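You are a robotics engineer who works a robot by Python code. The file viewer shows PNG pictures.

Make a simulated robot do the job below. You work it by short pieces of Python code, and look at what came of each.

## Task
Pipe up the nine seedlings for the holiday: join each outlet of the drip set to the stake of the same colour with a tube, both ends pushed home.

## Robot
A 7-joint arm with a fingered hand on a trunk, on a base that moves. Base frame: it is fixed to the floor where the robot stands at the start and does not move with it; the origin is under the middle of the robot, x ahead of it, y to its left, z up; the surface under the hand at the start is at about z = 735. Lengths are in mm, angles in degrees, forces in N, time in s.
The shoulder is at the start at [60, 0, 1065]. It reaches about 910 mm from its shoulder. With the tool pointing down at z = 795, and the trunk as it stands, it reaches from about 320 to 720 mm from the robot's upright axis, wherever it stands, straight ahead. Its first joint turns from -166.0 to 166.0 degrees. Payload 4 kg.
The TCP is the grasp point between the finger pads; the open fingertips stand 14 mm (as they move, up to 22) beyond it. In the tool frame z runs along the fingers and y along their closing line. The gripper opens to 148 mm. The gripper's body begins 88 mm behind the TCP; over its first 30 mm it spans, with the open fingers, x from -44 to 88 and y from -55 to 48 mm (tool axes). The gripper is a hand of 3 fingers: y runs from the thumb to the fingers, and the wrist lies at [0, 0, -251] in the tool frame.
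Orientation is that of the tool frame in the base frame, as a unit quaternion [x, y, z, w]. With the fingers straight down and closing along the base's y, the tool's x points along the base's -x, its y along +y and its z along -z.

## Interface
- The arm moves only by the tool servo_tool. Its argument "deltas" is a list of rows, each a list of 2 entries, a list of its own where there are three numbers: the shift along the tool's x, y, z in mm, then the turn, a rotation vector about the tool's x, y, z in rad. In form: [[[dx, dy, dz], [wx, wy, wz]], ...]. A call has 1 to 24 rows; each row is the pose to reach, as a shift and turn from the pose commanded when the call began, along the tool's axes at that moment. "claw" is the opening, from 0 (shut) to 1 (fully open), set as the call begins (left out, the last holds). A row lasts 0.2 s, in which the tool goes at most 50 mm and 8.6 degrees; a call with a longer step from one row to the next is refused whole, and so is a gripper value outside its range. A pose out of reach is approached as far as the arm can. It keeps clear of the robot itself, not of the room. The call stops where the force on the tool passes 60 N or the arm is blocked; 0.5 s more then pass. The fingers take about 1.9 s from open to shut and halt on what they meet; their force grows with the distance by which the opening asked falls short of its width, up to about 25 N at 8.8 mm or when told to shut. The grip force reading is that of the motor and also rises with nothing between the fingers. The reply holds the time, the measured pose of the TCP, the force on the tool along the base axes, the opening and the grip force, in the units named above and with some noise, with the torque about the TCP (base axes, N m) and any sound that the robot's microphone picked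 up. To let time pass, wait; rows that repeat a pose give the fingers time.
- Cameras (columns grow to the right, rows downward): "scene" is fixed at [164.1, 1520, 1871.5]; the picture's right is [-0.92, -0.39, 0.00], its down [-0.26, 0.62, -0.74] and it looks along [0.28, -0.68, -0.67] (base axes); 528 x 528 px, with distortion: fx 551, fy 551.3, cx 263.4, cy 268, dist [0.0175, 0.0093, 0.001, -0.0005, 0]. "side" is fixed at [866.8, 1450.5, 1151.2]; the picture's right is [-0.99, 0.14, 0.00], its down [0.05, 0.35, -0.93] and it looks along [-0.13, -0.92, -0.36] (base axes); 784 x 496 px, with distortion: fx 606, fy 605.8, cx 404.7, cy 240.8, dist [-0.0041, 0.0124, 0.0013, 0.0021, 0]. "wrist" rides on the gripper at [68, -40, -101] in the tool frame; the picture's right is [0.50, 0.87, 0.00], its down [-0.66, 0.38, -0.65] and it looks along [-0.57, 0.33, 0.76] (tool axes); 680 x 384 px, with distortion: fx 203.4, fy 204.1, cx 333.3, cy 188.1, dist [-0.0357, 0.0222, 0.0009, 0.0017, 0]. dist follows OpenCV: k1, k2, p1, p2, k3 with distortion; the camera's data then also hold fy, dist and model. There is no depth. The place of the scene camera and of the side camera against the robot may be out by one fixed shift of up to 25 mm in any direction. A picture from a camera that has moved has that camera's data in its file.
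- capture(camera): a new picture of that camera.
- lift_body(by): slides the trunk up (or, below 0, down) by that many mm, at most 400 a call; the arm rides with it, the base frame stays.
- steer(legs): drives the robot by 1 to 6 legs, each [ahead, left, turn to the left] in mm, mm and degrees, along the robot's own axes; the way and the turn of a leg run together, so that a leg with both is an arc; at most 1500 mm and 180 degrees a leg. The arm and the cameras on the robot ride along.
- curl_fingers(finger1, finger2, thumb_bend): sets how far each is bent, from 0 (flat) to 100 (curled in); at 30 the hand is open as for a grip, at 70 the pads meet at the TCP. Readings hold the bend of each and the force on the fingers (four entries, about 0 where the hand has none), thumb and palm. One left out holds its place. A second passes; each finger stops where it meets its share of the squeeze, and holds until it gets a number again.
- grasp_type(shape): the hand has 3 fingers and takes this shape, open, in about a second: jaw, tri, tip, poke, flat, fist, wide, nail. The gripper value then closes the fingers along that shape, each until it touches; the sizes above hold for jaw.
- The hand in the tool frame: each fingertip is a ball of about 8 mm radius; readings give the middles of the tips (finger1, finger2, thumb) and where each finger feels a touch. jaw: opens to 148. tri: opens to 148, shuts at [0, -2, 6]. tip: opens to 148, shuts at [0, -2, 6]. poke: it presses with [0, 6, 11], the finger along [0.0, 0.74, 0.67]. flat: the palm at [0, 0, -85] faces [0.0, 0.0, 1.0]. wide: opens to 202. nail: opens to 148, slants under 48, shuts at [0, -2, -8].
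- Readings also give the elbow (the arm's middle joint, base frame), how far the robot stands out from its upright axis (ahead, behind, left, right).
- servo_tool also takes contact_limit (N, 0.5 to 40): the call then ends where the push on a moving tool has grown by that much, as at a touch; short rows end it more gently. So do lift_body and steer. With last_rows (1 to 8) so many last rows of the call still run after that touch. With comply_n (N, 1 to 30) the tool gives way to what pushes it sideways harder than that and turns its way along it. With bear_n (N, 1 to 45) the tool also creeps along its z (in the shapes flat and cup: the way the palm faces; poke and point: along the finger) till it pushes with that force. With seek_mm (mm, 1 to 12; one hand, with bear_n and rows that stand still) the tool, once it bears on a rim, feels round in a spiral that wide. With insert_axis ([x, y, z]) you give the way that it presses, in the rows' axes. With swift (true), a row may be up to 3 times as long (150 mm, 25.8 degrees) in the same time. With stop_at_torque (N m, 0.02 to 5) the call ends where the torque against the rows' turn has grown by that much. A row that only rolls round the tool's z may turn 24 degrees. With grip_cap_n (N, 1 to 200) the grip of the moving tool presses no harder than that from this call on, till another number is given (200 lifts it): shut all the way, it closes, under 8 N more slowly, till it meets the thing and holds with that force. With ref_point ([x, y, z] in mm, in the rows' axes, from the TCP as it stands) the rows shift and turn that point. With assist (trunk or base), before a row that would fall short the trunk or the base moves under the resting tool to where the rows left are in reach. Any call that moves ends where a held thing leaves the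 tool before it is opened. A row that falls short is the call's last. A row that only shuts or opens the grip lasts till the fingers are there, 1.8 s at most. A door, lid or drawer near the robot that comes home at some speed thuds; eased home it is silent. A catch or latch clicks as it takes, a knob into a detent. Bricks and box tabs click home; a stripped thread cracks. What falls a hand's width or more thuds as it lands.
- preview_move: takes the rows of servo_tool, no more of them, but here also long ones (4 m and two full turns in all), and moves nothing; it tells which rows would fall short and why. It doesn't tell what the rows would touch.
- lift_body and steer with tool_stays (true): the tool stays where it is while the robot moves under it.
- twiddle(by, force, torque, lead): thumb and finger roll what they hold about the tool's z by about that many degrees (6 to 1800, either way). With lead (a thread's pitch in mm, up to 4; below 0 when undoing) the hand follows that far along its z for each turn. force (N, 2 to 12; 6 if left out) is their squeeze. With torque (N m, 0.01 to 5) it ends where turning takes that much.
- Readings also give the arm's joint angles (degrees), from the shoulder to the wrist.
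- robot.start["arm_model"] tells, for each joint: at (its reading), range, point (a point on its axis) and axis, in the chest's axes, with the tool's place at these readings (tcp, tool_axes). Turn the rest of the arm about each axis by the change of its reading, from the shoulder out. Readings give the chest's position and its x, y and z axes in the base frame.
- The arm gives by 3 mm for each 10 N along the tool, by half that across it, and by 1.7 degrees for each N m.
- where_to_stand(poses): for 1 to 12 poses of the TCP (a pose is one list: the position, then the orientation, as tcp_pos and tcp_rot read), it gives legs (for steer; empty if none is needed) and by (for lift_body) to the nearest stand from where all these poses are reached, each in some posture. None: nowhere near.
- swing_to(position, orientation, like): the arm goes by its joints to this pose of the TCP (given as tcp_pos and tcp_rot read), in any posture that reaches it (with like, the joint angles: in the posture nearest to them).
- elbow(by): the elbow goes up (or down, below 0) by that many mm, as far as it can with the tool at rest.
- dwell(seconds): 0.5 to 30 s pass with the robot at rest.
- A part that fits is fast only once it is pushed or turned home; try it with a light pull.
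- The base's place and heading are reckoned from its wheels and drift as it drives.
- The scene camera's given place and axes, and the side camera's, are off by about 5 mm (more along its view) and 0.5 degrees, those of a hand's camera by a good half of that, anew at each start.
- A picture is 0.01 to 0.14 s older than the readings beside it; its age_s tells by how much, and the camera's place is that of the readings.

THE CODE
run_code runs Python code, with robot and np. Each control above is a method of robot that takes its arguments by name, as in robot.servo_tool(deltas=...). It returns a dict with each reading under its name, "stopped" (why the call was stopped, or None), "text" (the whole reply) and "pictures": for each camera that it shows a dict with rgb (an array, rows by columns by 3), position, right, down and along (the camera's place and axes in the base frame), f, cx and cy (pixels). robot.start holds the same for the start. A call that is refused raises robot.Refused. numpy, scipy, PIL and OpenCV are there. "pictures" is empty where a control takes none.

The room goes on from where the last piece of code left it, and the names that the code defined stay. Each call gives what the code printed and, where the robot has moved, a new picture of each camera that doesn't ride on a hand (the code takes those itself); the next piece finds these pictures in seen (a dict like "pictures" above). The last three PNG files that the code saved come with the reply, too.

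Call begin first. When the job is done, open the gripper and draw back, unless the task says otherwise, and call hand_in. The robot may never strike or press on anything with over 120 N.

Request:
begin()

```text
The code runs in /workdir/runs/start0.
time_s: 0.0
tcp_pos: [338.0, -206.0, 970.9]
tcp_rot: [0.001, 1.0, 0.0, 0.0]
contact_force: [-0.2, 0.4, -0.1]
moment: [0.01, 0.0, 0.0]
gripper_width: 147.8
gripper_force: 0.1
shape: jaw
bend: [30.0, 30.0, 30.0]
finger forces: [0.1, 0.0, 0.0, 0.0, 0.0, 0.0]
fingertips: [[71.3, 41.0, 5.9], [-70.3, 40.6, 4.8], [0.5, -82.4, 5.7]]
joint angles: [17.2, 6.3, -20.5, 122.8, 2.8, 51.3, -129.3]
elbow: [124.4, -33.1, 1396.3]
trunk travel left (down, up): [-500.0, 90.0]
robot x, y, heading: [-0.5, -1.1, 0.1]
stands out: [421.0, 285.0, 305.0, 297.0]
chest position: [-0.6, 0.7, 1064.8]
chest axes: [[1.0, 0.0, 0.0], [0.0, 1.0, 0.0], [0.0, 0.0, 1.0]]
at 0 s; pictures: scene, side
```

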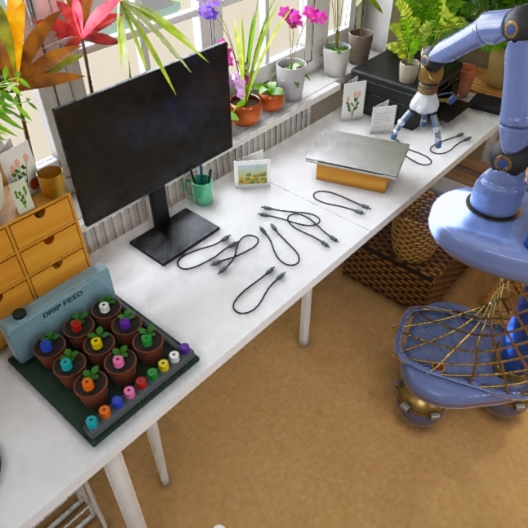

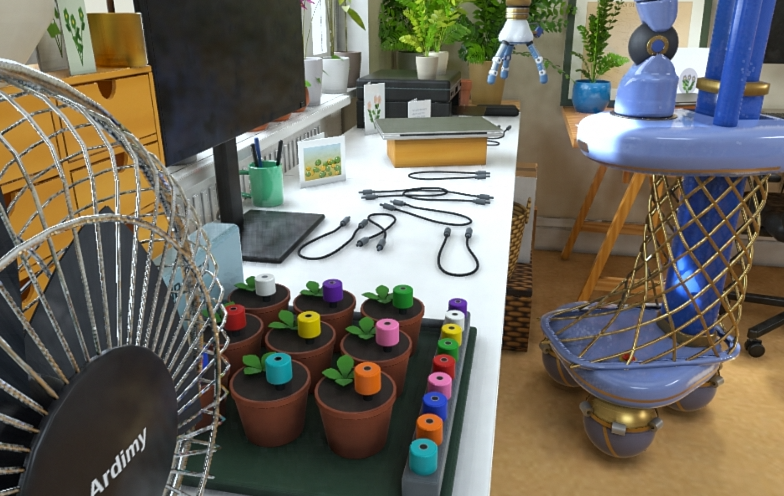

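```python
import numpy as np, cv2, time
from PIL import Image
s=robot.start
for k,v in s.items():
    if k not in('pictures','text'): print(k,v)
for c,p in s['pictures'].items():
    print(c,{k:v for k,v in p.items() if k!='rgb'})
def save(p,name,scale=2,crop=None):
    im=p['rgb'] if isinstance(p,dict) else p
    if crop: im=im[crop[1]:crop[3],crop[0]:crop[2]]
    im=cv2.resize(np.ascontiguousarray(im),None,fx=scale,fy=scale,interpolation=cv2.INTER_CUBIC)
    Image.fromarray(im).save(name)
save(s['pictures']['scene'],'a.png',3)
save(s['pictures']['side'],'b.png',2)
r=robot.capture(camera='wrist')
print(r['text'])
save(r['pictures']['wrist'],'c.png',2)
print({k:v for k,v in r['pictures']['wrist'].items() if k!='rgb'})
```

```text
stopped None
time_s 0.0
tcp_pos [338.0, -206.0, 970.9]
tcp_rot [0.001, 1.0, 0.0, 0.0]
contact_force [-0.2, 0.4, -0.1]
moment [0.01, 0.0, 0.0]
gripper_width 147.8
gripper_force 0.1
shape jaw
bend [30.0, 30.0, 30.0]
finger forces [0.1, 0.0, 0.0, 0.0, 0.0, 0.0]
fingertips [[71.3, 41.0, 5.9], [-70.3, 40.6, 4.8], [0.5, -82.4, 5.7]]
joint angles [17.2, 6.3, -20.5, 122.8, 2.8, 51.3, -129.3]
elbow [124.4, -33.1, 1396.3]
trunk travel left (down, up) [-500.0, 90.0]
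robot x, y, heading [-0.5, -1.1, 0.1]
stands out [421.0, 285.0, 305.0, 297.0]
chest position [-0.6, 0.7, 1064.8]
chest axes [[1.0, 0.0, 0.0], [0.0, 1.0, 0.0], [0.0, 0.0, 1.0]]
arm_model {'at': [17.2, 6.29, -20.47, 122.81, 2.8, 51.32, -129.3], 'range': [[-164.0, 164.0], [-84.0, 118.0], [-147.0, 147.0], [2.0, 147.0], [-164.0, 164.0], [-115.0, 115.0], [-172.0, 172.0]], 'point': [[60.0, 0.0, -161.7], [60.0, 0.0, 0.2], [70.5, -3.3, 100.6], [123.9, -33.2, 331.0], [205.2, -97.4, 294.8], [338.0, -206.2, 157.4], [338.0, -206.2, 87.4]], 'axis': [[0.0, 0.0, -1.0], [0.2957, 0.9553, 0.0], [0.1046, -0.0324, 0.994], [0.6092, 0.7921, -0.0383], [0.604, -0.4947, -0.6249], [0.6335, 0.7737, -0.0002], [0.0, -0.0002, -1.0]], 'slides': [False, False, False, False, False, False, False], 'tcp': [338.0, -206.3, -93.3], 'tool_axes': [[-1.0, 0.0002, 0.0], [0.0002, 1.0, -0.0002], [0.0, -0.0002, -1.0]]}
scene {'position': array([ 164.1, 1520. , 1871.5]), 'right': array([-0.9226, -0.3857,  0.    ]), 'down': array([-0.2603,  0.6226, -0.7379]), 'along': array([ 0.2846, -0.6808, -0.6749]), 'f': 551.0, 'cx': 263.4, 'cy': 268.0, 'fy': 551.3, 'dist': array([ 0.0175,  0.0093,  0.001 , -0.0005,  0.    ]), 'model': 'radial', 'age_s': 0.085}
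wrist {'position': array([ 269.9, -245.1, 1073.6]), 'right': array([-0.4994,  0.8664, -0.    ]), 'down': array([0.6555, 0.3779, 0.6538]), 'along': array([ 0.5665,  0.3264, -0.7566]), 'f': 203.4, 'cx': 333.3, 'cy': 188.1, 'fy': 204.1, 'dist': array([-0.0357,  0.0222,  0.0009,  0.0017,  0.    ]), 'model': 'radial', 'age_s': 0.088}
side {'position': array([ 866.8, 1450.5, 1151.2]), 'right': array([-0.9903,  0.1387,  0.    ]), 'down': array([ 0.0496,  0.354 , -0.9339]), 'along': array([-0.1295, -0.9249, -0.3574]), 'f': 606.0, 'cx': 404.7, 'cy': 240.8, 'fy': 605.8, 'dist': array([-0.0041,  0.0124,  0.0013,  0.0021,  0.    ]), 'model': 'radial', 'age_s': 0.111}
taken
{'position': array([ 269.9, -245.1, 1073.6]), 'right': array([-0.4994,  0.8664, -0.    ]), 'down': array([0.6555, 0.3779, 0.6538]), 'along': array([ 0.5665,  0.3264, -0.7566]), 'f': 203.4, 'cx': 333.3, 'cy': 188.1, 'fy': 204.1, 'dist': array([-0.0357,  0.0222,  0.0009,  0.0017,  0.    ]), 'model': 'radial', 'age_s': 0.088}
at 0 s; pictures: a.png, b.png, c.png
```

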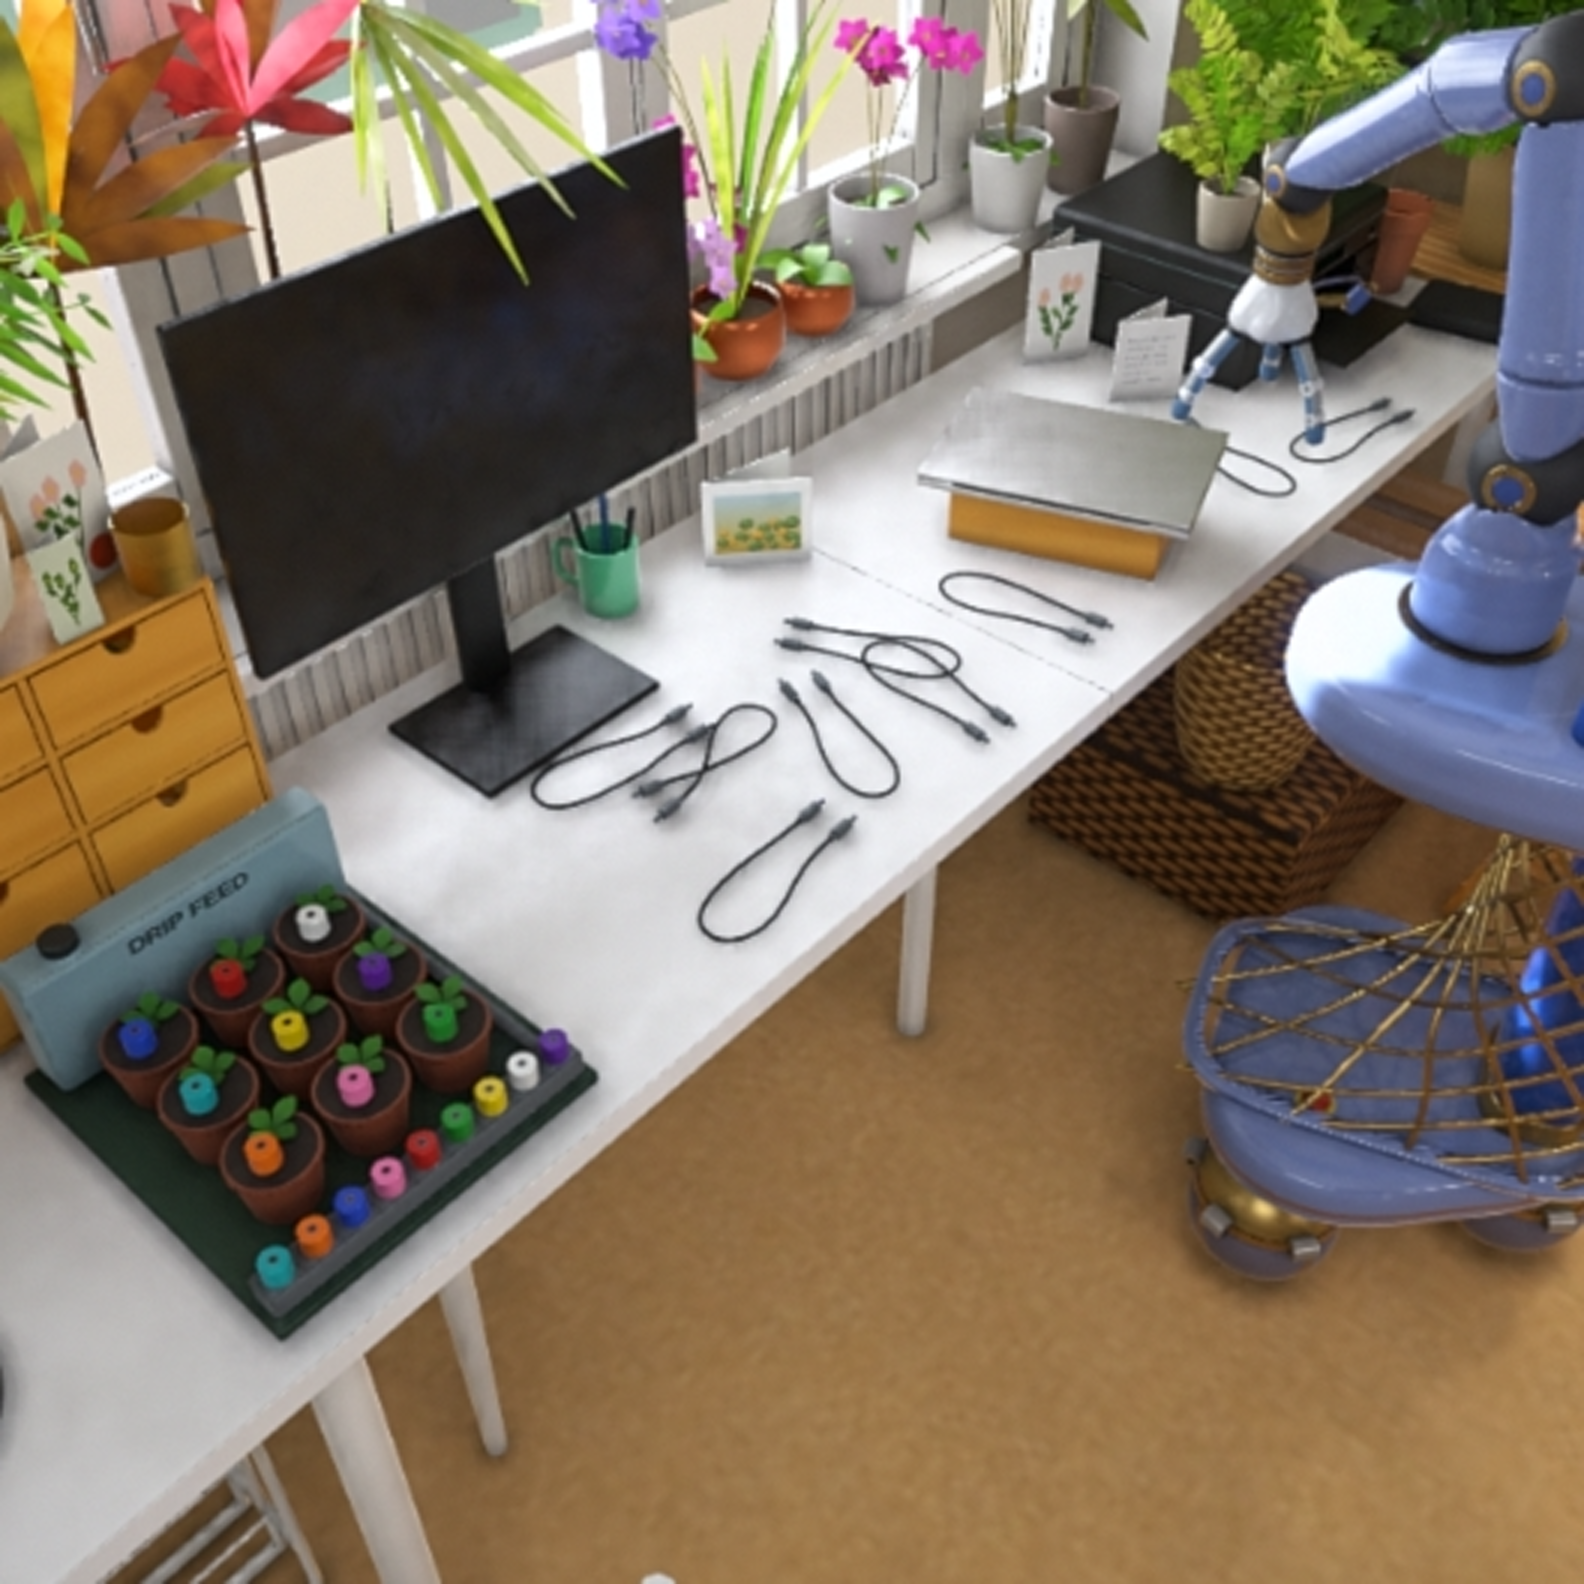

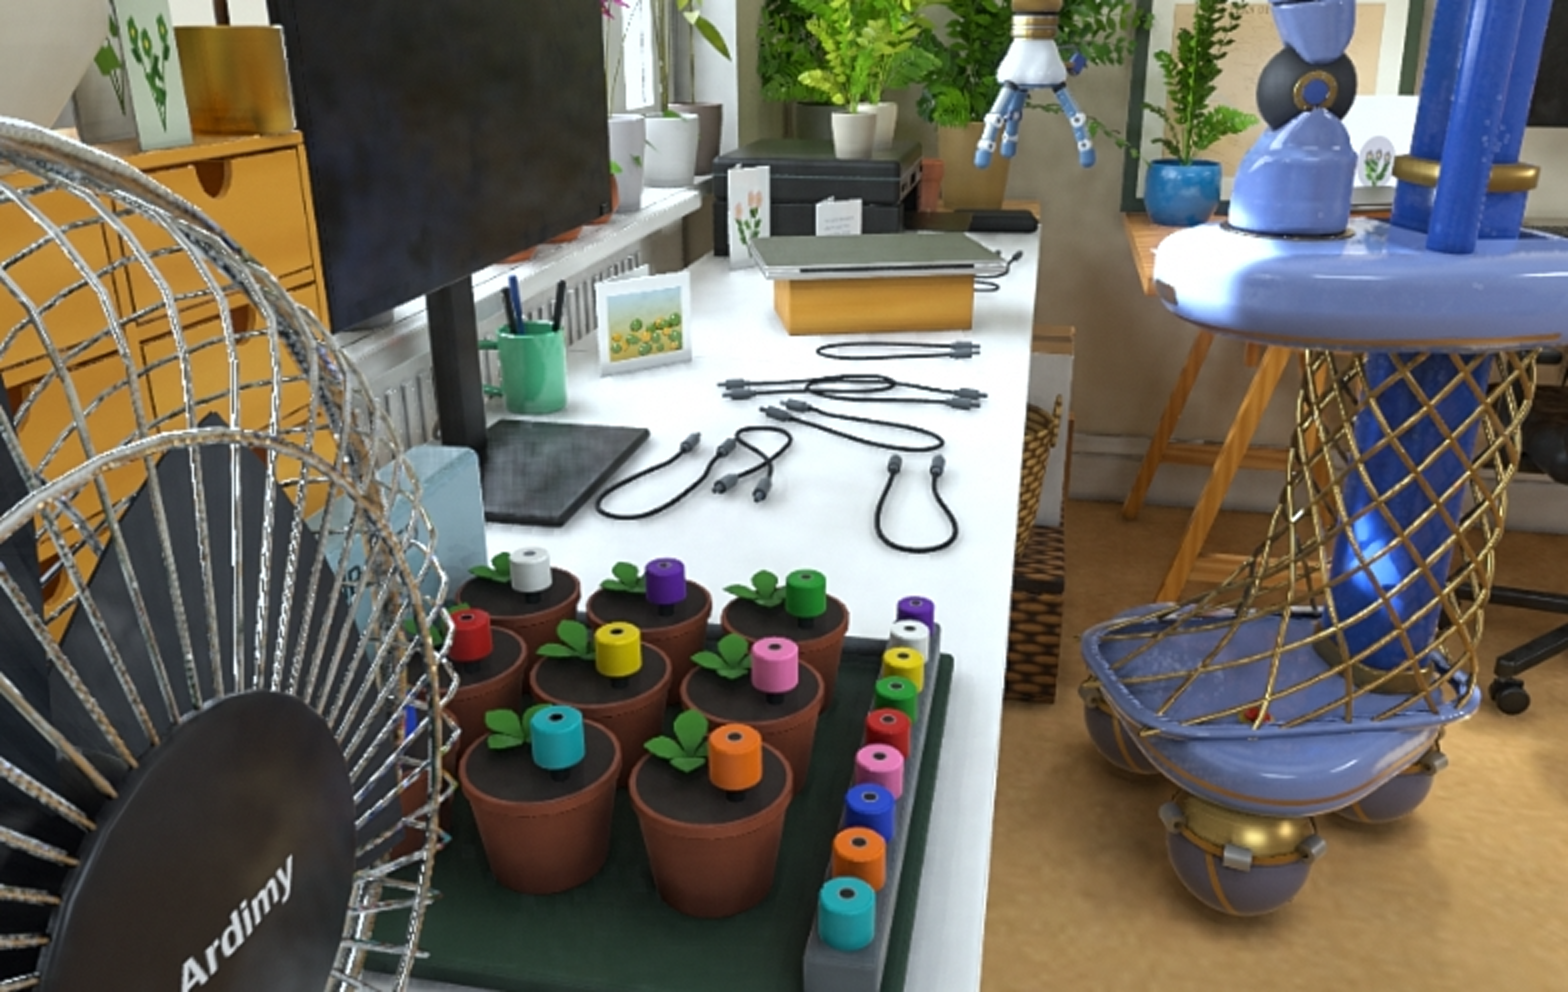

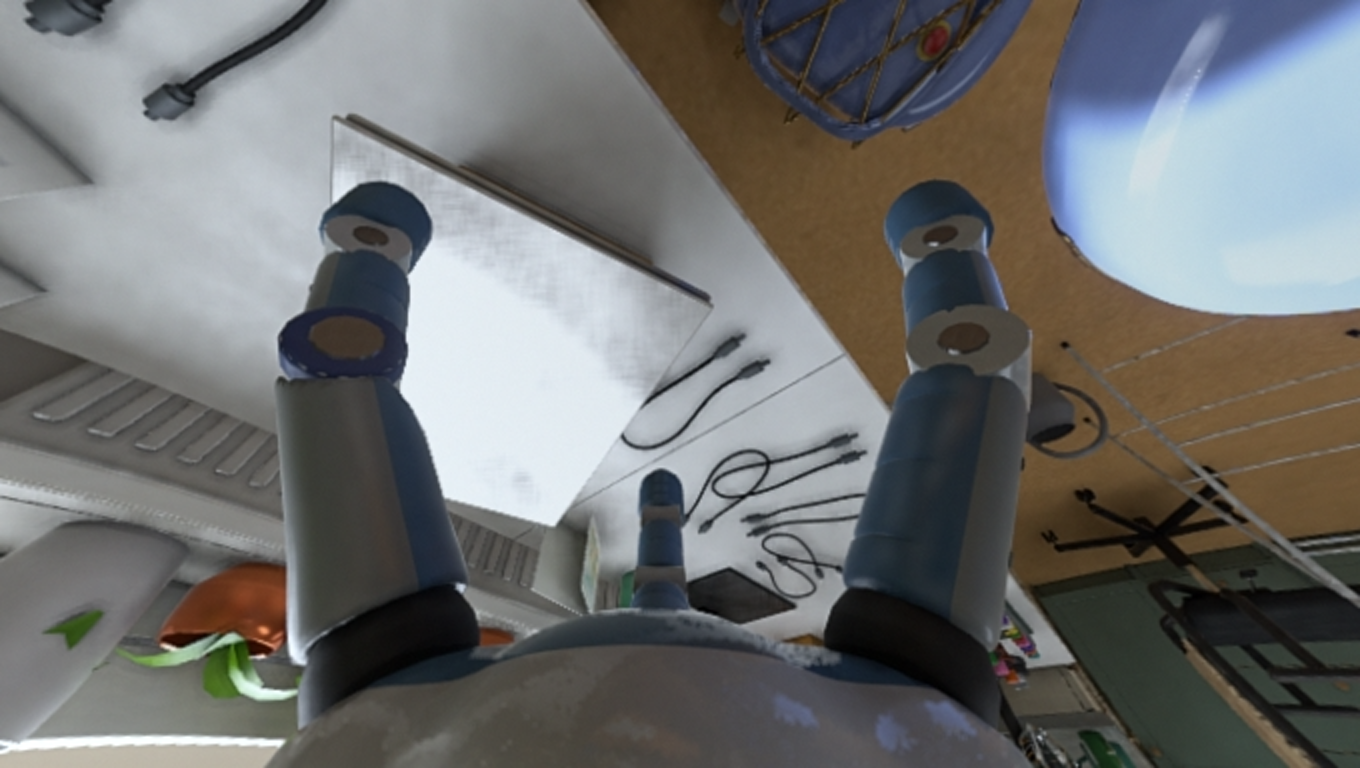

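```python
from scipy.spatial.transform import Rotation as Rot
np.set_printoptions(precision=1,suppress=True,linewidth=150)
def Kmat(p): return np.array([[p['f'],0,p['cx']],[0,p['fy'],p['cy']],[0,0,1.]])
def Rc(p):
    M=np.array([p['right'],p['down'],p['along']],float)
    U,_,Vt=np.linalg.svd(M); return U@Vt
def ray(p,uv):
    n=cv2.undistortPointsIter(np.array(uv,float).reshape(-1,1,2),Kmat(p),np.array(p['dist'],float),None,None,(cv2.TERM_CRITERIA_COUNT|cv2.TERM_CRITERIA_EPS,50,1e-9)).reshape(-1,2)
    d=np.c_[n,np.ones(len(n))]@Rc(p)
    d/=np.linalg.norm(d,axis=1,keepdims=True)
    return d if np.ndim(uv)>1 else d[0]
def onz(p,uv,z):
    d=ray(p,uv); o=np.array(p['position'],float)
    t=(z-o[2])/d[...,2]
    return o+d*np.expand_dims(t,-1)
def proj(p,X):
    X=np.array(X,float); c=(X.reshape(-1,3)-p['position'])@Rc(p).T
    uv,_=cv2.projectPoints(c,np.zeros(3),np.zeros(3),Kmat(p),np.array(p['dist'],float))
    uv=uv.reshape(-1,2)
    return uv if X.ndim>1 else uv[0]
def tri(obs):
    A=np.zeros((3,3));b=np.zeros(3)
    for p,uv in obs:
        d=ray(p,uv);M=np.eye(3)-np.outer(d,d);A+=M;b+=M@p['position']
    X=np.linalg.solve(A,b)
    return X,[np.round(proj(p,X)-uv,1) for p,uv in obs]
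S0=s['pictures']['scene'];D0=s['pictures']['side']
def sc(u,v,k=3): return ((u+.5)/k-.5,(v+.5)/k-.5)
cols={'o_cyan':((274,1259),(847,893)),'o_orange':((313,1229),(859,842)),'o_blue':((351,1199),(870,797)),'o_pink':((388,1170),(880,756)),'o_red':((423,1142),(888,719)),'o_green':((457,1114),(896,686)),'o_yellow':((490,1089),(903,656)),'o_white':((522,1063),(910,628)),'o_purple':((554,1039),(916,603)),
's_orange':((261,1146),(735,736)),'s_cyan':((197,1088),(556,716)),'s_pink':((354,1078),(774,647)),'s_yellow':((288,1023),(618,630)),'s_green':((439,1014),(806,578)),'s_purple':((373,963),(665,566)),'s_white':((312,916),(530,555)),'s_red':((226,972),(469,617))}
for k,(a,b) in cols.items():
    print(k,*tri([(S0,sc(*a)),(D0,sc(*b,2))]))
for n,uv in dict(edge1=(300,1380),edge2=(1112,692),edge3=(1490,360),mon1=(492,795),mon2=(658,685),tray1=(283,1335),tray2=(597,1078),tray3=(26,1080),lap=(1155,578),lap2=(950,540),cup=(610,615),card=(810,560),card2=(705,565)).items():
    print(n,onz(S0,sc(*uv),735))
for uv in [(812,812),(843,828),(720,940),(790,692),(822,682),(885,797),(678,714),(697,732),(650,788),(668,808),(800,624),(792,644),(975,733),(1002,716),(1080,635),(1098,620),(1380,405),(1402,416)]:
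    print(uv,onz(S0,sc(*uv),742))
```

```text
o_cyan [ 787.5 1032.8  791.9] [array([-0.8, -3.2]), array([5.4, 6.8])]
o_orange [ 776.1 1000.1  792.3] [array([-0.9, -3.3]), array([5.4, 6.6])]
o_blue [764.7 966.9 792.5] [array([-0.9, -3.2]), array([5.2, 6.1])]
o_pink [753.1 933.6 792.8] [array([-1. , -3.1]), array([5. , 5.7])]
o_red [742.1 900.7 793.4] [array([-1.1, -3.1]), array([4.9, 5.5])]
o_green [731.  867.6 793.8] [array([-1. , -2.9]), array([4.5, 5. ])]
o_yellow [719.8 835.4 794. ] [array([-1.1, -3. ]), array([4.6, 5. ])]
o_white [708.5 802.7 794.9] [array([-1.1, -2.9]), array([4.3, 4.7])]
o_purple [697.  769.6 794.5] [array([-1.2, -3. ]), array([4.4, 4.6])]
s_orange [829.6 976.8 838.9] [array([-1.4, -3.3]), array([6. , 6.5])]
s_cyan [910.4 950.6 839.6] [array([-2. , -3.5]), array([7.1, 7. ])]
s_pink [802.2 894.9 838.3] [array([-1.5, -3.2]), array([5.5, 5.8])]
s_yellow [882.4 870.  841. ] [array([-1.9, -3.1]), array([6. , 5.8])]
s_green [774.6 813.8 838.7] [array([-1.4, -2.8]), array([4.6, 4.7])]
s_purple [855.7 787.8 839.5] [array([-1.7, -2.8]), array([4.9, 4.8])]
s_white [936.1 761.7 839.6] [array([-2.1, -2.9]), array([5.6, 5. ])]
s_red [962.4 845.1 842. ] [array([-2.1, -2.9]), array([6.2, 5.5])]
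edge1 [ 735.2 1090.4  735. ]
edge2 [388.7  67.3 735. ]
edge3 [  82.7 -887.5  735. ]
mon1 [932.1 477.7 735. ]
mon2 [855.2 248.9 735. ]
tray1 [ 768.3 1065.   735. ]
tray2 [663.4 759.6 735. ]
tray3 [1114.5  948.7  735. ]
lap [ 396.7 -166.3  735. ]
lap2 [ 649.4 -149.4  735. ]
cup [964.5 152.5 735. ]
card [792.4 -42.3 735. ]
card2 [905.6  16.7 735. ]
(812, 812) [617.1 382.1 742. ]
(843, 828) [579.7 392.  742. ]
(720, 940) [629.8 577.5 742. ]
(790, 692) [712.3 212.1 742. ]
(822, 682) [686.6 182.2 742. ]
(885, 797) [557.  332.6 742. ]
(678, 714) [808.9 293.6 742. ]
(697, 732) [777.2 313.1 742. ]
(650, 788) [783.8 412.5 742. ]
(668, 808) [753.5 432.7 742. ]
(800, 624) [750.   92.2 742. ]
(792, 644) [743.8 130.9 742. ]
(975, 733) [503.9 200.6 742. ]
(1002, 716) [485.9 162.2 742. ]
(1080, 635) [447.3 -11.4 742. ]
(1098, 620) [435.9 -47.5 742. ]
(1380, 405) [ 208.7 -681.4  742. ]
(1402, 416) [ 176.9 -662.   742. ]
at 0 s; pictures: none, as the robot has not moved
```

```python
Z=[[0,0,0],[0,0,0]]
for sh in ['jaw','tip','nail']:
    r=robot.grasp_type(shape=sh)
    for c in [0.4,0.25,0.15,0.08,0.0]:
        r=robot.servo_tool(deltas=[Z]*3,claw=c)
        print(sh,c,r['gripper_width'],r['gripper_force'],r['bend'],r['fingertips'])
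        if c==0.15: 
            w=robot.capture(camera='wrist')['pictures']['wrist']; save(w,sh+'.png',2)
print(r['text']); print(r['pictures'].keys())
```

```text
jaw 0.4 60.0 0.0 [54.0, 54.0, 54.0] [[32.1, 19.1, 6.5], [-31.7, 19.4, 5.5], [0.2, -38.1, 6.1]]
jaw 0.25 36.4 0.1 [61.0, 61.0, 60.0] [[22.2, 13.1, 6.8], [-21.8, 13.0, 5.8], [-0.4, -26.3, 5.8]]
jaw 0.15 22.8 0.0 [65.0, 65.0, 64.0] [[15.0, 9.9, 5.4], [-16.7, 9.0, 4.3], [0.1, -18.9, 5.9]]
jaw 0.08 10.3 0.0 [68.0, 68.0, 67.0] [[10.2, 6.7, 5.1], [-10.6, 5.6, 5.3], [0.4, -12.6, 5.2]]
jaw 0.0 0.0 24.6 [71.0, 71.0, 70.0] [[5.8, 3.6, 5.4], [-4.1, 3.9, 4.1], [-0.3, -5.4, 4.5]]
tip 0.4 60.1 0.2 [54.0, 54.0, 53.0] [[31.9, 18.5, 6.2], [-32.3, 19.3, 5.7], [-0.6, -37.8, 6.1]]
tip 0.25 36.7 0.0 [60.0, 60.0, 60.0] [[22.0, 13.0, 5.2], [-21.8, 12.8, 5.9], [-0.2, -26.4, 5.6]]
tip 0.15 22.4 0.0 [65.0, 65.0, 64.0] [[16.2, 9.4, 4.8], [-15.7, 8.1, 5.2], [0.3, -18.2, 5.8]]
tip 0.08 12.8 0.1 [69.0, 69.0, 67.0] [[9.8, 6.1, 4.8], [-10.2, 5.9, 4.8], [-0.2, -12.2, 4.7]]
tip 0.0 0.0 25.3 [71.0, 71.0, 70.0] [[5.3, 4.1, 5.6], [-5.2, 4.5, 5.9], [-0.2, -5.1, 6.1]]
nail 0.4 58.2 0.0 [56.0, 56.0, 46.0] [[31.7, 18.6, -1.9], [-32.7, 18.8, -2.4], [0.1, -38.1, -1.9]]
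nail 0.25 37.5 0.1 [65.0, 65.0, 53.0] [[23.1, 12.9, -8.1], [-23.6, 12.8, -7.7], [0.4, -26.9, -7.8]]
nail 0.15 22.1 0.1 [70.0, 70.0, 57.0] [[16.4, 9.0, -9.4], [-14.9, 9.4, -8.9], [-0.9, -19.1, -8.3]]
nail 0.08 10.8 0.1 [72.0, 72.0, 60.0] [[12.2, 7.0, -8.4], [-12.3, 6.8, -8.5], [0.1, -14.0, -7.8]]
nail 0.0 0.2 25.2 [75.0, 75.0, 83.0] [[4.6, 4.4, -7.9], [-4.9, 3.1, -8.1], [-0.4, -4.6, -8.1]]
time_s: 27.3
tcp_pos: [338.1, -206.0, 971.0]
tcp_rot: [0.001, 1.0, 0.0, 0.0]
contact_force: [0.0, 0.1, 0.2]
mean force: [-0.25, 0.01, -0.13]
moment: [0.0, 0.01, -0.01]
gripper_width: 0.2
gripper_force: 25.2
shape: nail
bend: [75.0, 75.0, 83.0]
finger forces: [0.0, 0.0, 0.0, 0.0, 0.1, 0.1]
fingertips: [[4.6, 4.4, -7.9], [-4.9, 3.1, -8.1], [-0.4, -4.6, -8.1]]
joint angles: [17.2, 6.3, -20.5, 122.8, 2.8, 51.3, -129.3]
elbow: [124.4, -33.1, 1396.3]
joints allow a turn about the tool's z of: [360.0, -40.0]
trunk travel left (down, up): [-500.0, 90.0]
robot x, y, heading: [-0.5, -1.1, 0.1]
stands out: [395.0, 285.0, 305.0, 268.0]
chest position: [-0.6, 0.7, 1064.8]
chest axes: [[1.0, 0.0, 0.0], [0.0, 1.0, 0.0], [0.0, 0.0, 1.0]]
dict_keys([])
at 27 s; pictures: scene, side, jaw.png, tip.png, nail.png
```

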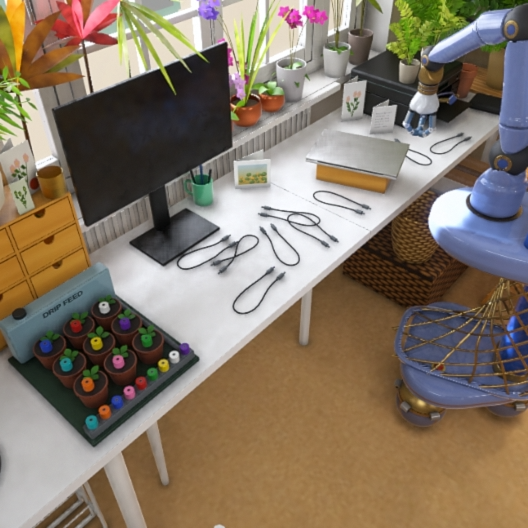

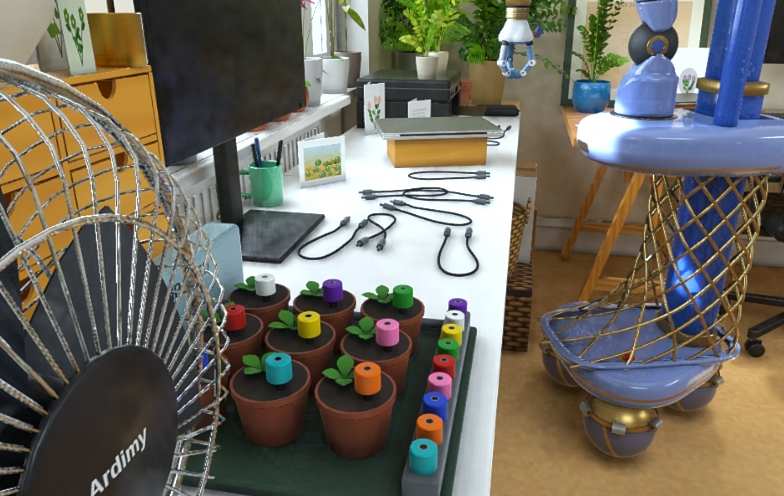

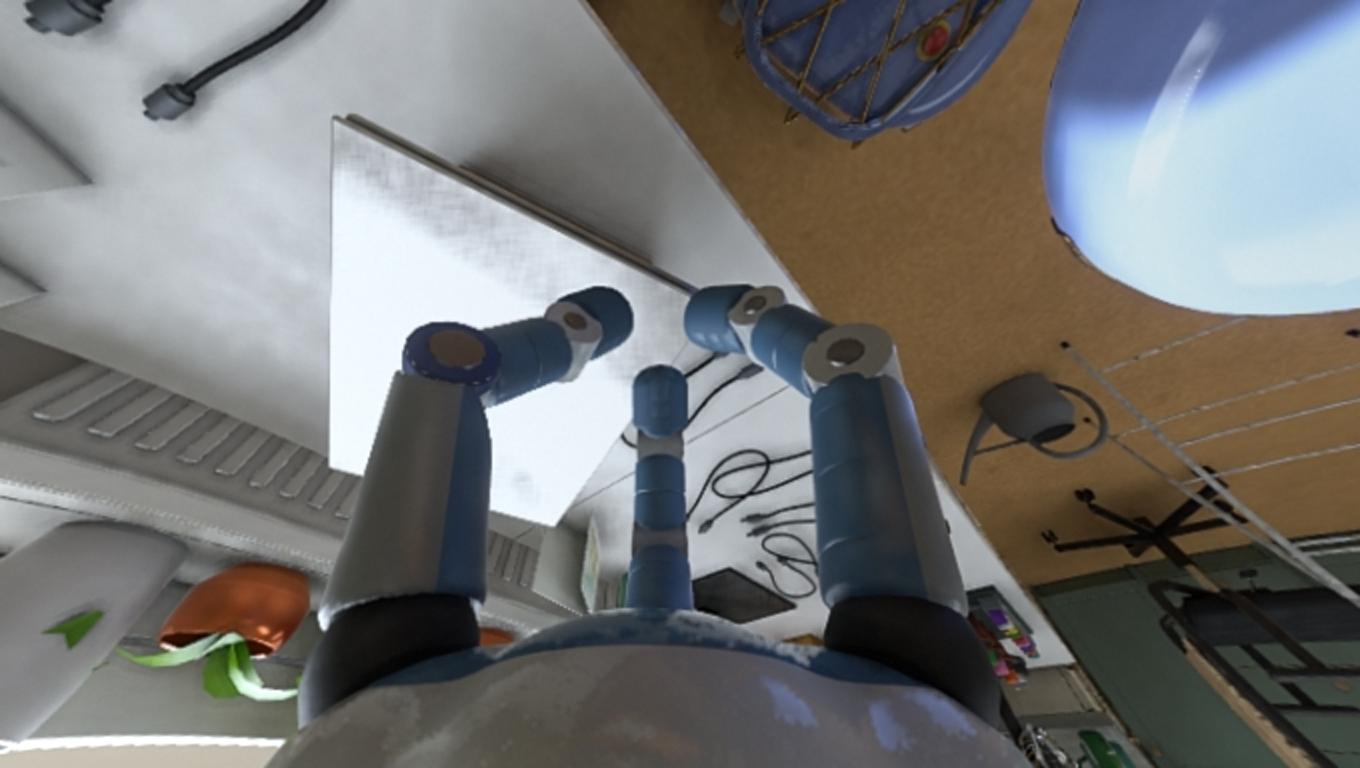

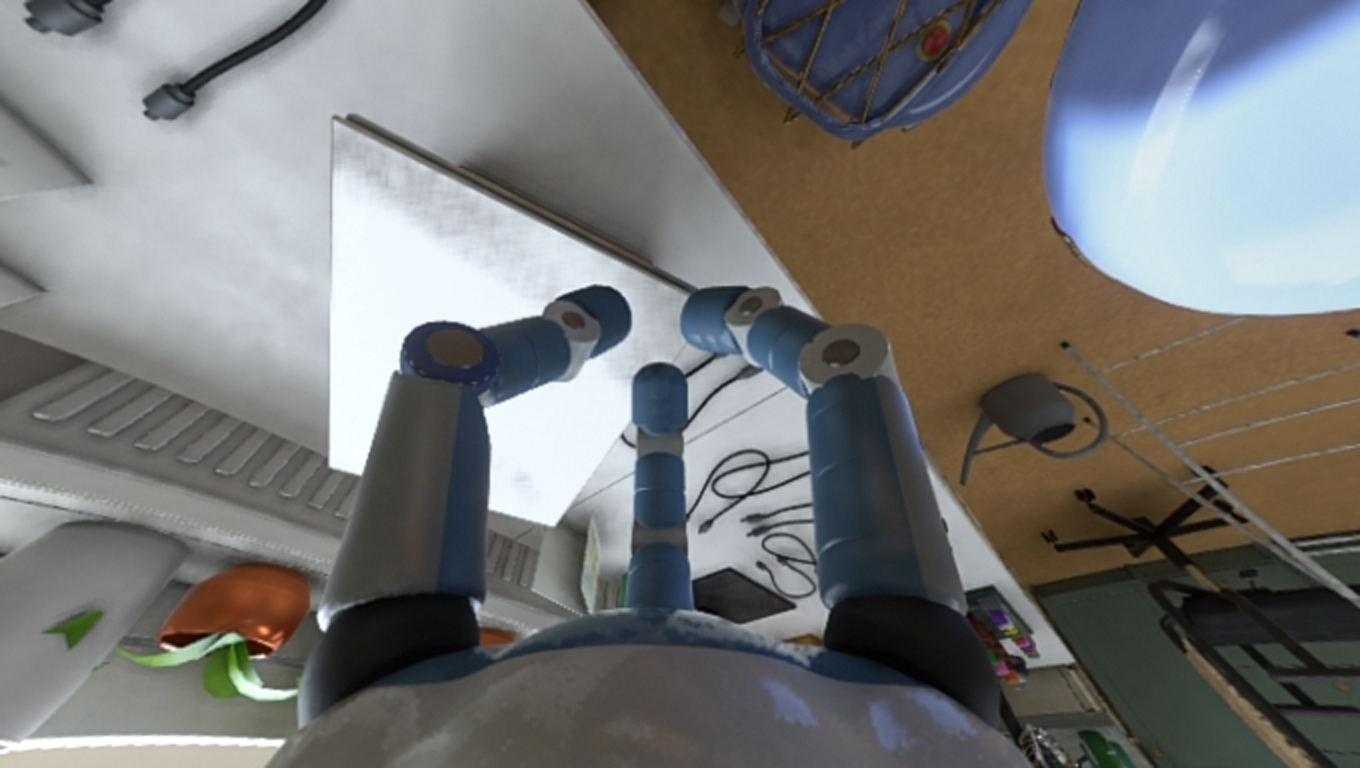

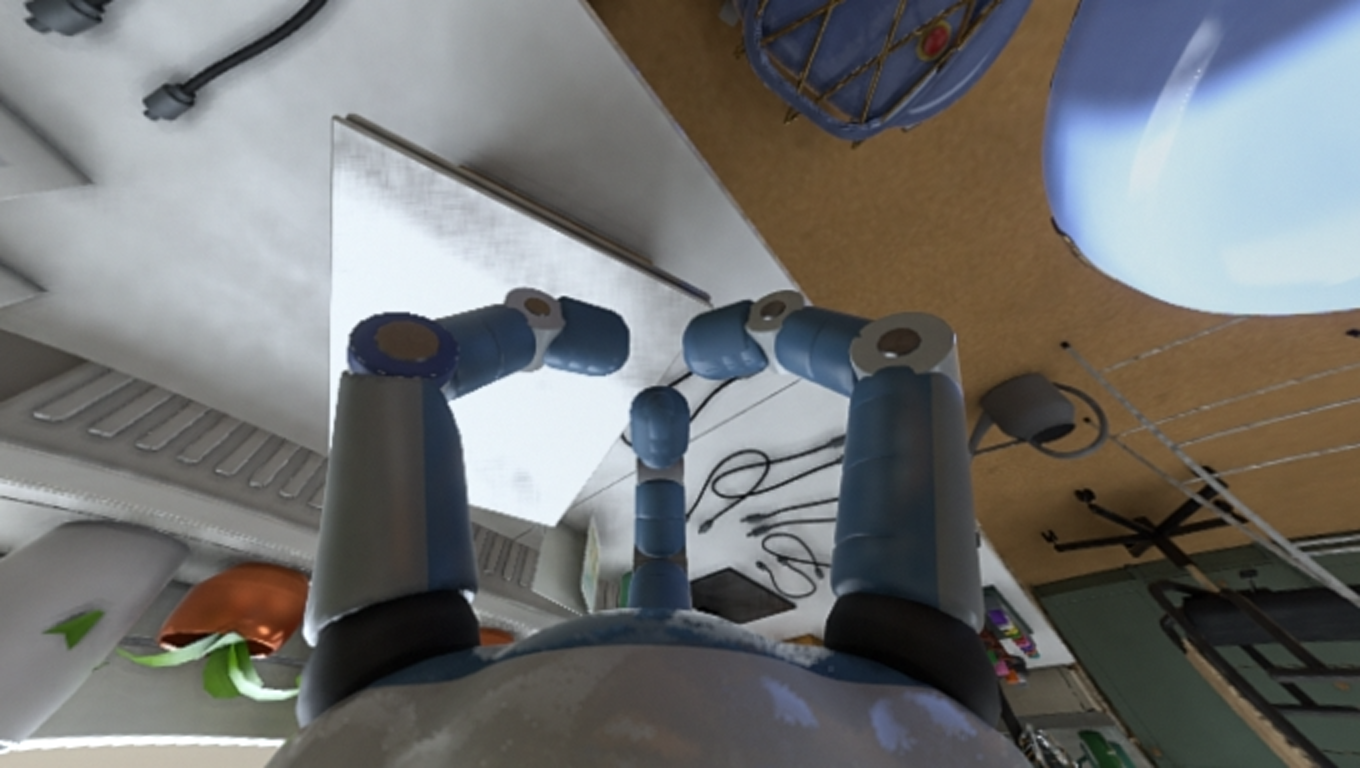

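```python
ang=np.radians(-18.7)
U=np.array([np.cos(ang),np.sin(ang),0]);V=np.array([-np.sin(ang),np.cos(ang),0]);ZZ=np.array([0,0,1.])
RD=np.array([U,V,ZZ]).T   # desk->base
def toD(X): return np.array(X)@RD
def frD(X): return np.array(X,float)@RD.T
for n,uv in dict(can=(1010,400),can2=(965,480),rack1=(1065,345),rack2=(1245,318),chair=(1085,497),chair2=(1050,540),chair3=(1205,472)).items():
    print(n,toD(onz(w,sc(*uv,2),0)),toD(onz(w,sc(*uv,2),100)))
for n,uv in dict(bask=(1240,925),bask2=(1035,815),leg=(910,1035),leg2=(495,1452),wheel=(1265,1275),white=(657,1580)).items():
    print(n,toD(onz(S0,sc(*uv),0)),toD(onz(S0,sc(*uv),900)))
for n,uv in dict(fan=(3,1400)).items():
    print(n,toD(onz(S0,sc(*uv),735)))
print(toD(S0['position']),toD(D0['position']))
```

```text
can [  67.7 1474.8    0. ] [  92.5 1323.8  100. ]
can2 [ 342.7 1900.7    0. ] [ 341.9 1710.1  100. ]
rack1 [-128.6 1311.9    0. ] [ -85.5 1176.2  100. ]
rack2 [-528.6 1532.     0. ] [-448.2 1375.7  100. ]
chair [ -39.  2411.8    0. ] [  -4.2 2173.6  100. ]
chair2 [ 163.6 2783.2    0. ] [ 179.5 2510.4  100. ]
chair3 [-432.8 2480.     0. ] [-361.3 2235.4  100. ]
bask [ 316.  -296.9   -0. ] [  4.4 563.6 900. ]
bask2 [ 700. -293.   -0.] [203.7 565.6 900. ]
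leg [563.6 214.6   0. ] [132.9 829.1 900. ]
leg2 [ 539.4 1028.2   -0. ] [ 120.4 1251.4  900. ]
wheel [-20.2 223.4  -0. ] [-170.1  833.6  900. ]
white [ 293.7 1006.5    0. ] [  -7.2 1240.2  900. ]
fan [ 496.3 1418.8  735. ]
[-331.9 1492.4 1871.5] [ 356.  1651.8 1151.2]
at 27 s; pictures: none, as the robot has not moved
```

```python
robot.grasp_type(shape='jaw')
t=frD([-10,700,0])
r=robot.steer(legs=[[float(t[0]),float(t[1]),0],[0,0,-18.7]])
print(r['text'])
w=robot.capture(camera='wrist')['pictures']['wrist']; save(w,'c.png',2)
```

```text
time_s: 33.2
tcp_pos: [474.0, 358.1, 972.5]
tcp_rot: [0.158, 0.987, 0.0, 0.0]
contact_force: [0.3, -0.1, 0.1]
moment: [0.01, 0.0, 0.03]
gripper_width: 147.7
gripper_force: 0.0
shape: jaw
bend: [30.0, 30.0, 30.0]
finger forces: [0.1, 0.1, 0.0, 0.0, 0.1, 0.0]
fingertips: [[71.5, 40.8, 6.3], [-71.5, 41.0, 6.7], [0.1, -82.1, 5.9]]
joint angles: [17.2, 6.3, -20.5, 122.8, 2.9, 51.3, -129.4]
elbow: [326.1, 590.6, 1396.2]
trunk travel left (down, up): [-500.0, 90.0]
robot x, y, heading: [217.3, 659.1, -18.1]
stands out: [421.0, 308.0, 321.0, 311.0]
chest position: [218.4, 658.6, 1064.7]
chest axes: [[0.9499, -0.3126, 0.0], [0.3126, 0.9499, -0.0001], [0.0, 0.0001, 1.0]]
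at 33 s; pictures: scene, side, c.png
```

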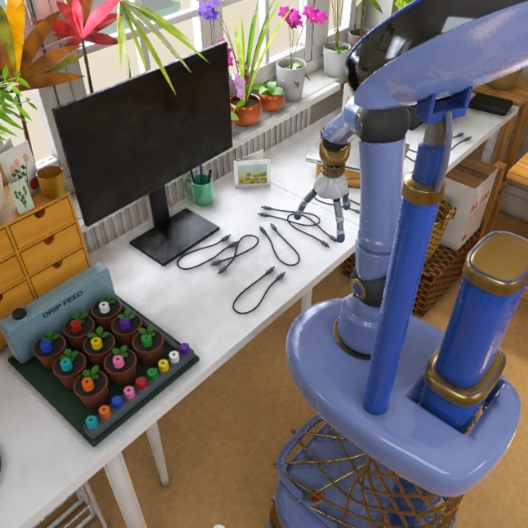

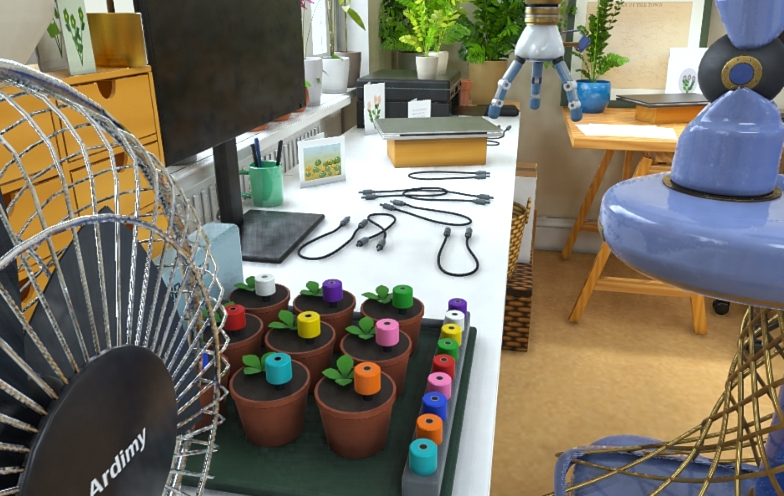

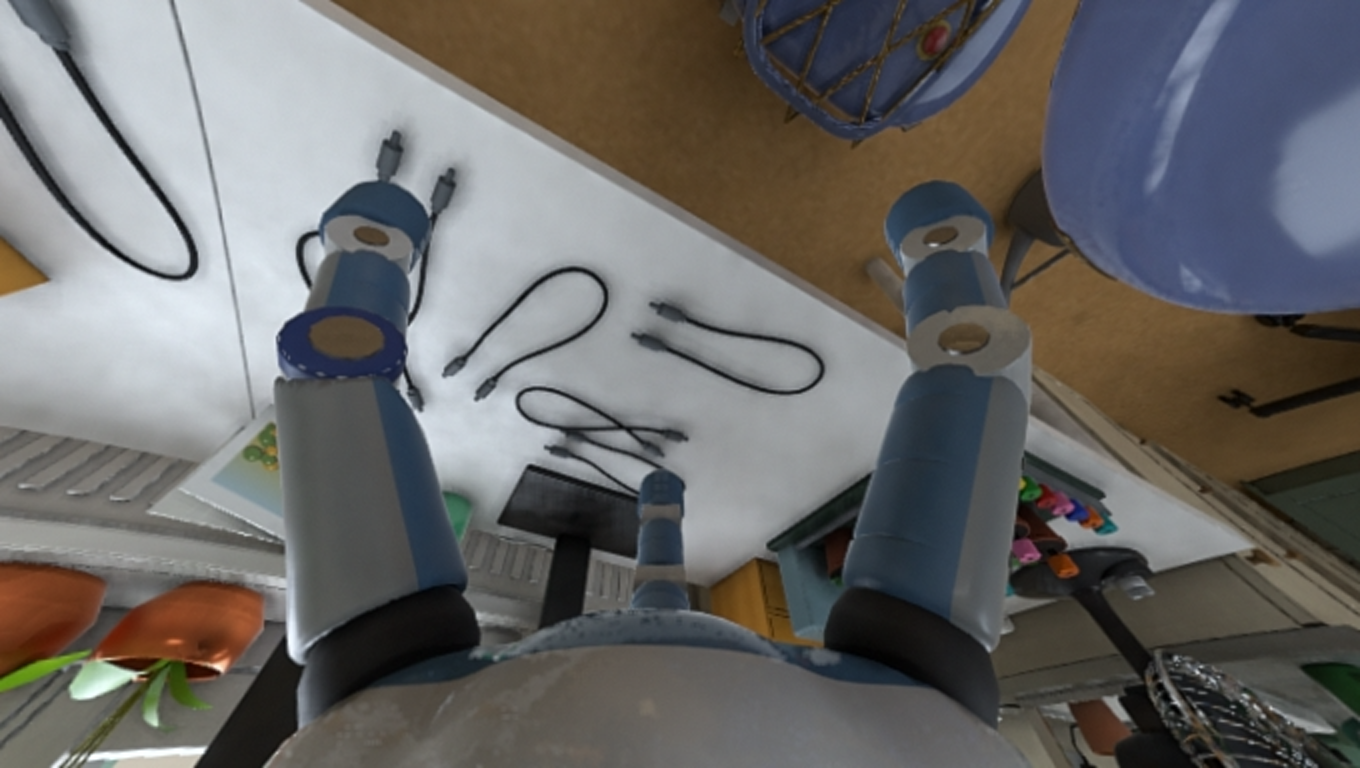

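```python
class St: pass
st=St(); st.r=r
def upd(r):
    st.r=r; return r
def pose(r=None):
    r=r or st.r
    return toD(r['tcp_pos']), RD.T@Rot.from_quat(r['tcp_rot']).as_matrix()
def unit(a): a=np.array(a,float); return a/np.linalg.norm(a)
def rz(d): return Rot.from_euler('z',d,degrees=True).as_matrix()
def rax(a,d): return Rot.from_rotvec(unit(a)*np.radians(d)).as_matrix()
RDOWN=np.diag([-1.,1,-1])
def rows_to(p0,R0,p1,R1,step=30,astep=6,pb=None,Rb=None):
    pb=p0 if pb is None else pb; Rb=R0 if Rb is None else Rb
    rv=Rot.from_matrix(R0.T@R1).as_rotvec()
    n=int(max(1,np.ceil(np.linalg.norm(p1-p0)/step),np.ceil(np.degrees(np.linalg.norm(rv))/astep)))
    out=[]
    for i in range(1,n+1):
        f=i/n; p=p0+(p1-p0)*f; R=R0@Rot.from_rotvec(rv*f).as_matrix()
        out.append([[float(x) for x in Rb.T@(p-pb)],[float(x) for x in Rot.from_matrix(Rb.T@R).as_rotvec()]])
    return out
def brief(r=None):
    r=r or st.r; p,R=pose(r)
    ex=[l for l in r['text'].split('\n') if not any(l.startswith(k) for k in('time_s','tcp_','contact_force','moment','gripper_','shape','bend','finger forces','fingertips','joint','elbow','trunk','robot x','stands','chest','mean force'))]
    print('t',r['time_s'],'p',p,'F',toD(r.get('mean force',r['contact_force'])),'w',r['gripper_width'],r['gripper_force'],'J',r['joint angles'],'stop',r['stopped'],ex)
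def move(p=None,R=None,step=30,astep=6,quiet=False,**kw):
    p0,R0=pose()
    p=p0 if p is None else np.array(p,float); R=R0 if R is None else R
    for it in range(8):
        p0,R0=pose()
        rows=rows_to(p0,R0,p,R,step,astep)
        r=upd(robot.servo_tool(deltas=rows[:24],**kw))
        if r['stopped'] or len(rows)<=24: break
    p1,R1=pose()
    e=np.linalg.norm(p1-p); ea=np.degrees(Rot.from_matrix(R1.T@R).magnitude())
    if not quiet or r['stopped'] or e>3 or ea>2: print('err %.1f %.1f'%(e,ea),end=' '); brief()
    return (not r['stopped']) and e<5 and ea<3
def prev(p,R):
    p0,R0=pose(); rows=rows_to(p0,R0,np.array(p,float),R,60,12)
    if len(rows)>24: rows=rows_to(p0,R0,np.array(p,float),R,150,25)
    print(robot.preview_move(deltas=rows)['text'])
def camD(p):
    q=dict(p)
    for k in('position','right','down','along'): q[k]=toD(p[k])
    return q
shots=[]
def cap(c='wrist'):
    q=camD(robot.capture(camera=c)['pictures'][c]); q['tp'],q['tR']=pose(); q['name']=c
    shots.append(q); return q
def claw(c,n=2,**kw):
    return upd(robot.servo_tool(deltas=[Z]*n,claw=float(c),**kw))
print(pose())
w=cap()
for uv in [(668,311),(650,342)]: print(onz(w,sc(*uv,2),742))
```

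```text
(array([334.2, 491.2, 972.5]), array([[-1., -0.,  0.],
       [-0.,  1.,  0.],
       [ 0.,  0., -1.]]))
[443.6 555.3 742. ]
[483.7 558.  742. ]
at 33 s; pictures: none, as the robot has not moved
```

```python
move([455,545,860],RDOWN)
move([450,545,790],RDOWN)
w1=cap(); save(w1,'a.png',4,(200,60,470,260))
move([470,575,790],RDOWN@rz(60))
w2=cap(); save(w2,'b.png',4,(200,60,470,260))
move([470,560,790],RDOWN@rz(150))
w3=cap(); save(w3,'c.png',4,(200,60,470,260))
```

```text
err 1.6 0.1 t 35.5 p [454.8 545.  858.4] F [ 0.7 -0.1 -0.5] w 147.7 0.1 J [10.8, 30.0, -12.7, 112.0, 10.1, 39.0, -119.2] stop None []
err 3.0 0.1 t 36.6 p [449.1 547.  792.1] F [ 1.5  0.7 -0.4] w 147.7 0.0 J [13.4, 38.2, -9.4, 113.7, 12.0, 29.2, -120.9] stop None []
err 4.0 0.3 t 39.1 p [472.6 573.  787.7] F [-0.4  0.3  0.1] w 147.7 0.0 J [-2.9, 42.4, -24.9, 110.6, 30.9, 33.8, -71.7] stop None []
err 2.0 0.2 t 42.5 p [468.9 560.4 791.6] F [0.2 0.2 1.2] w 147.7 0.1 J [-16.1, 49.5, -44.7, 110.5, 51.7, 42.7, 1.0] stop None []
at 42 s; pictures: scene, side, a.png, b.png, c.png
```

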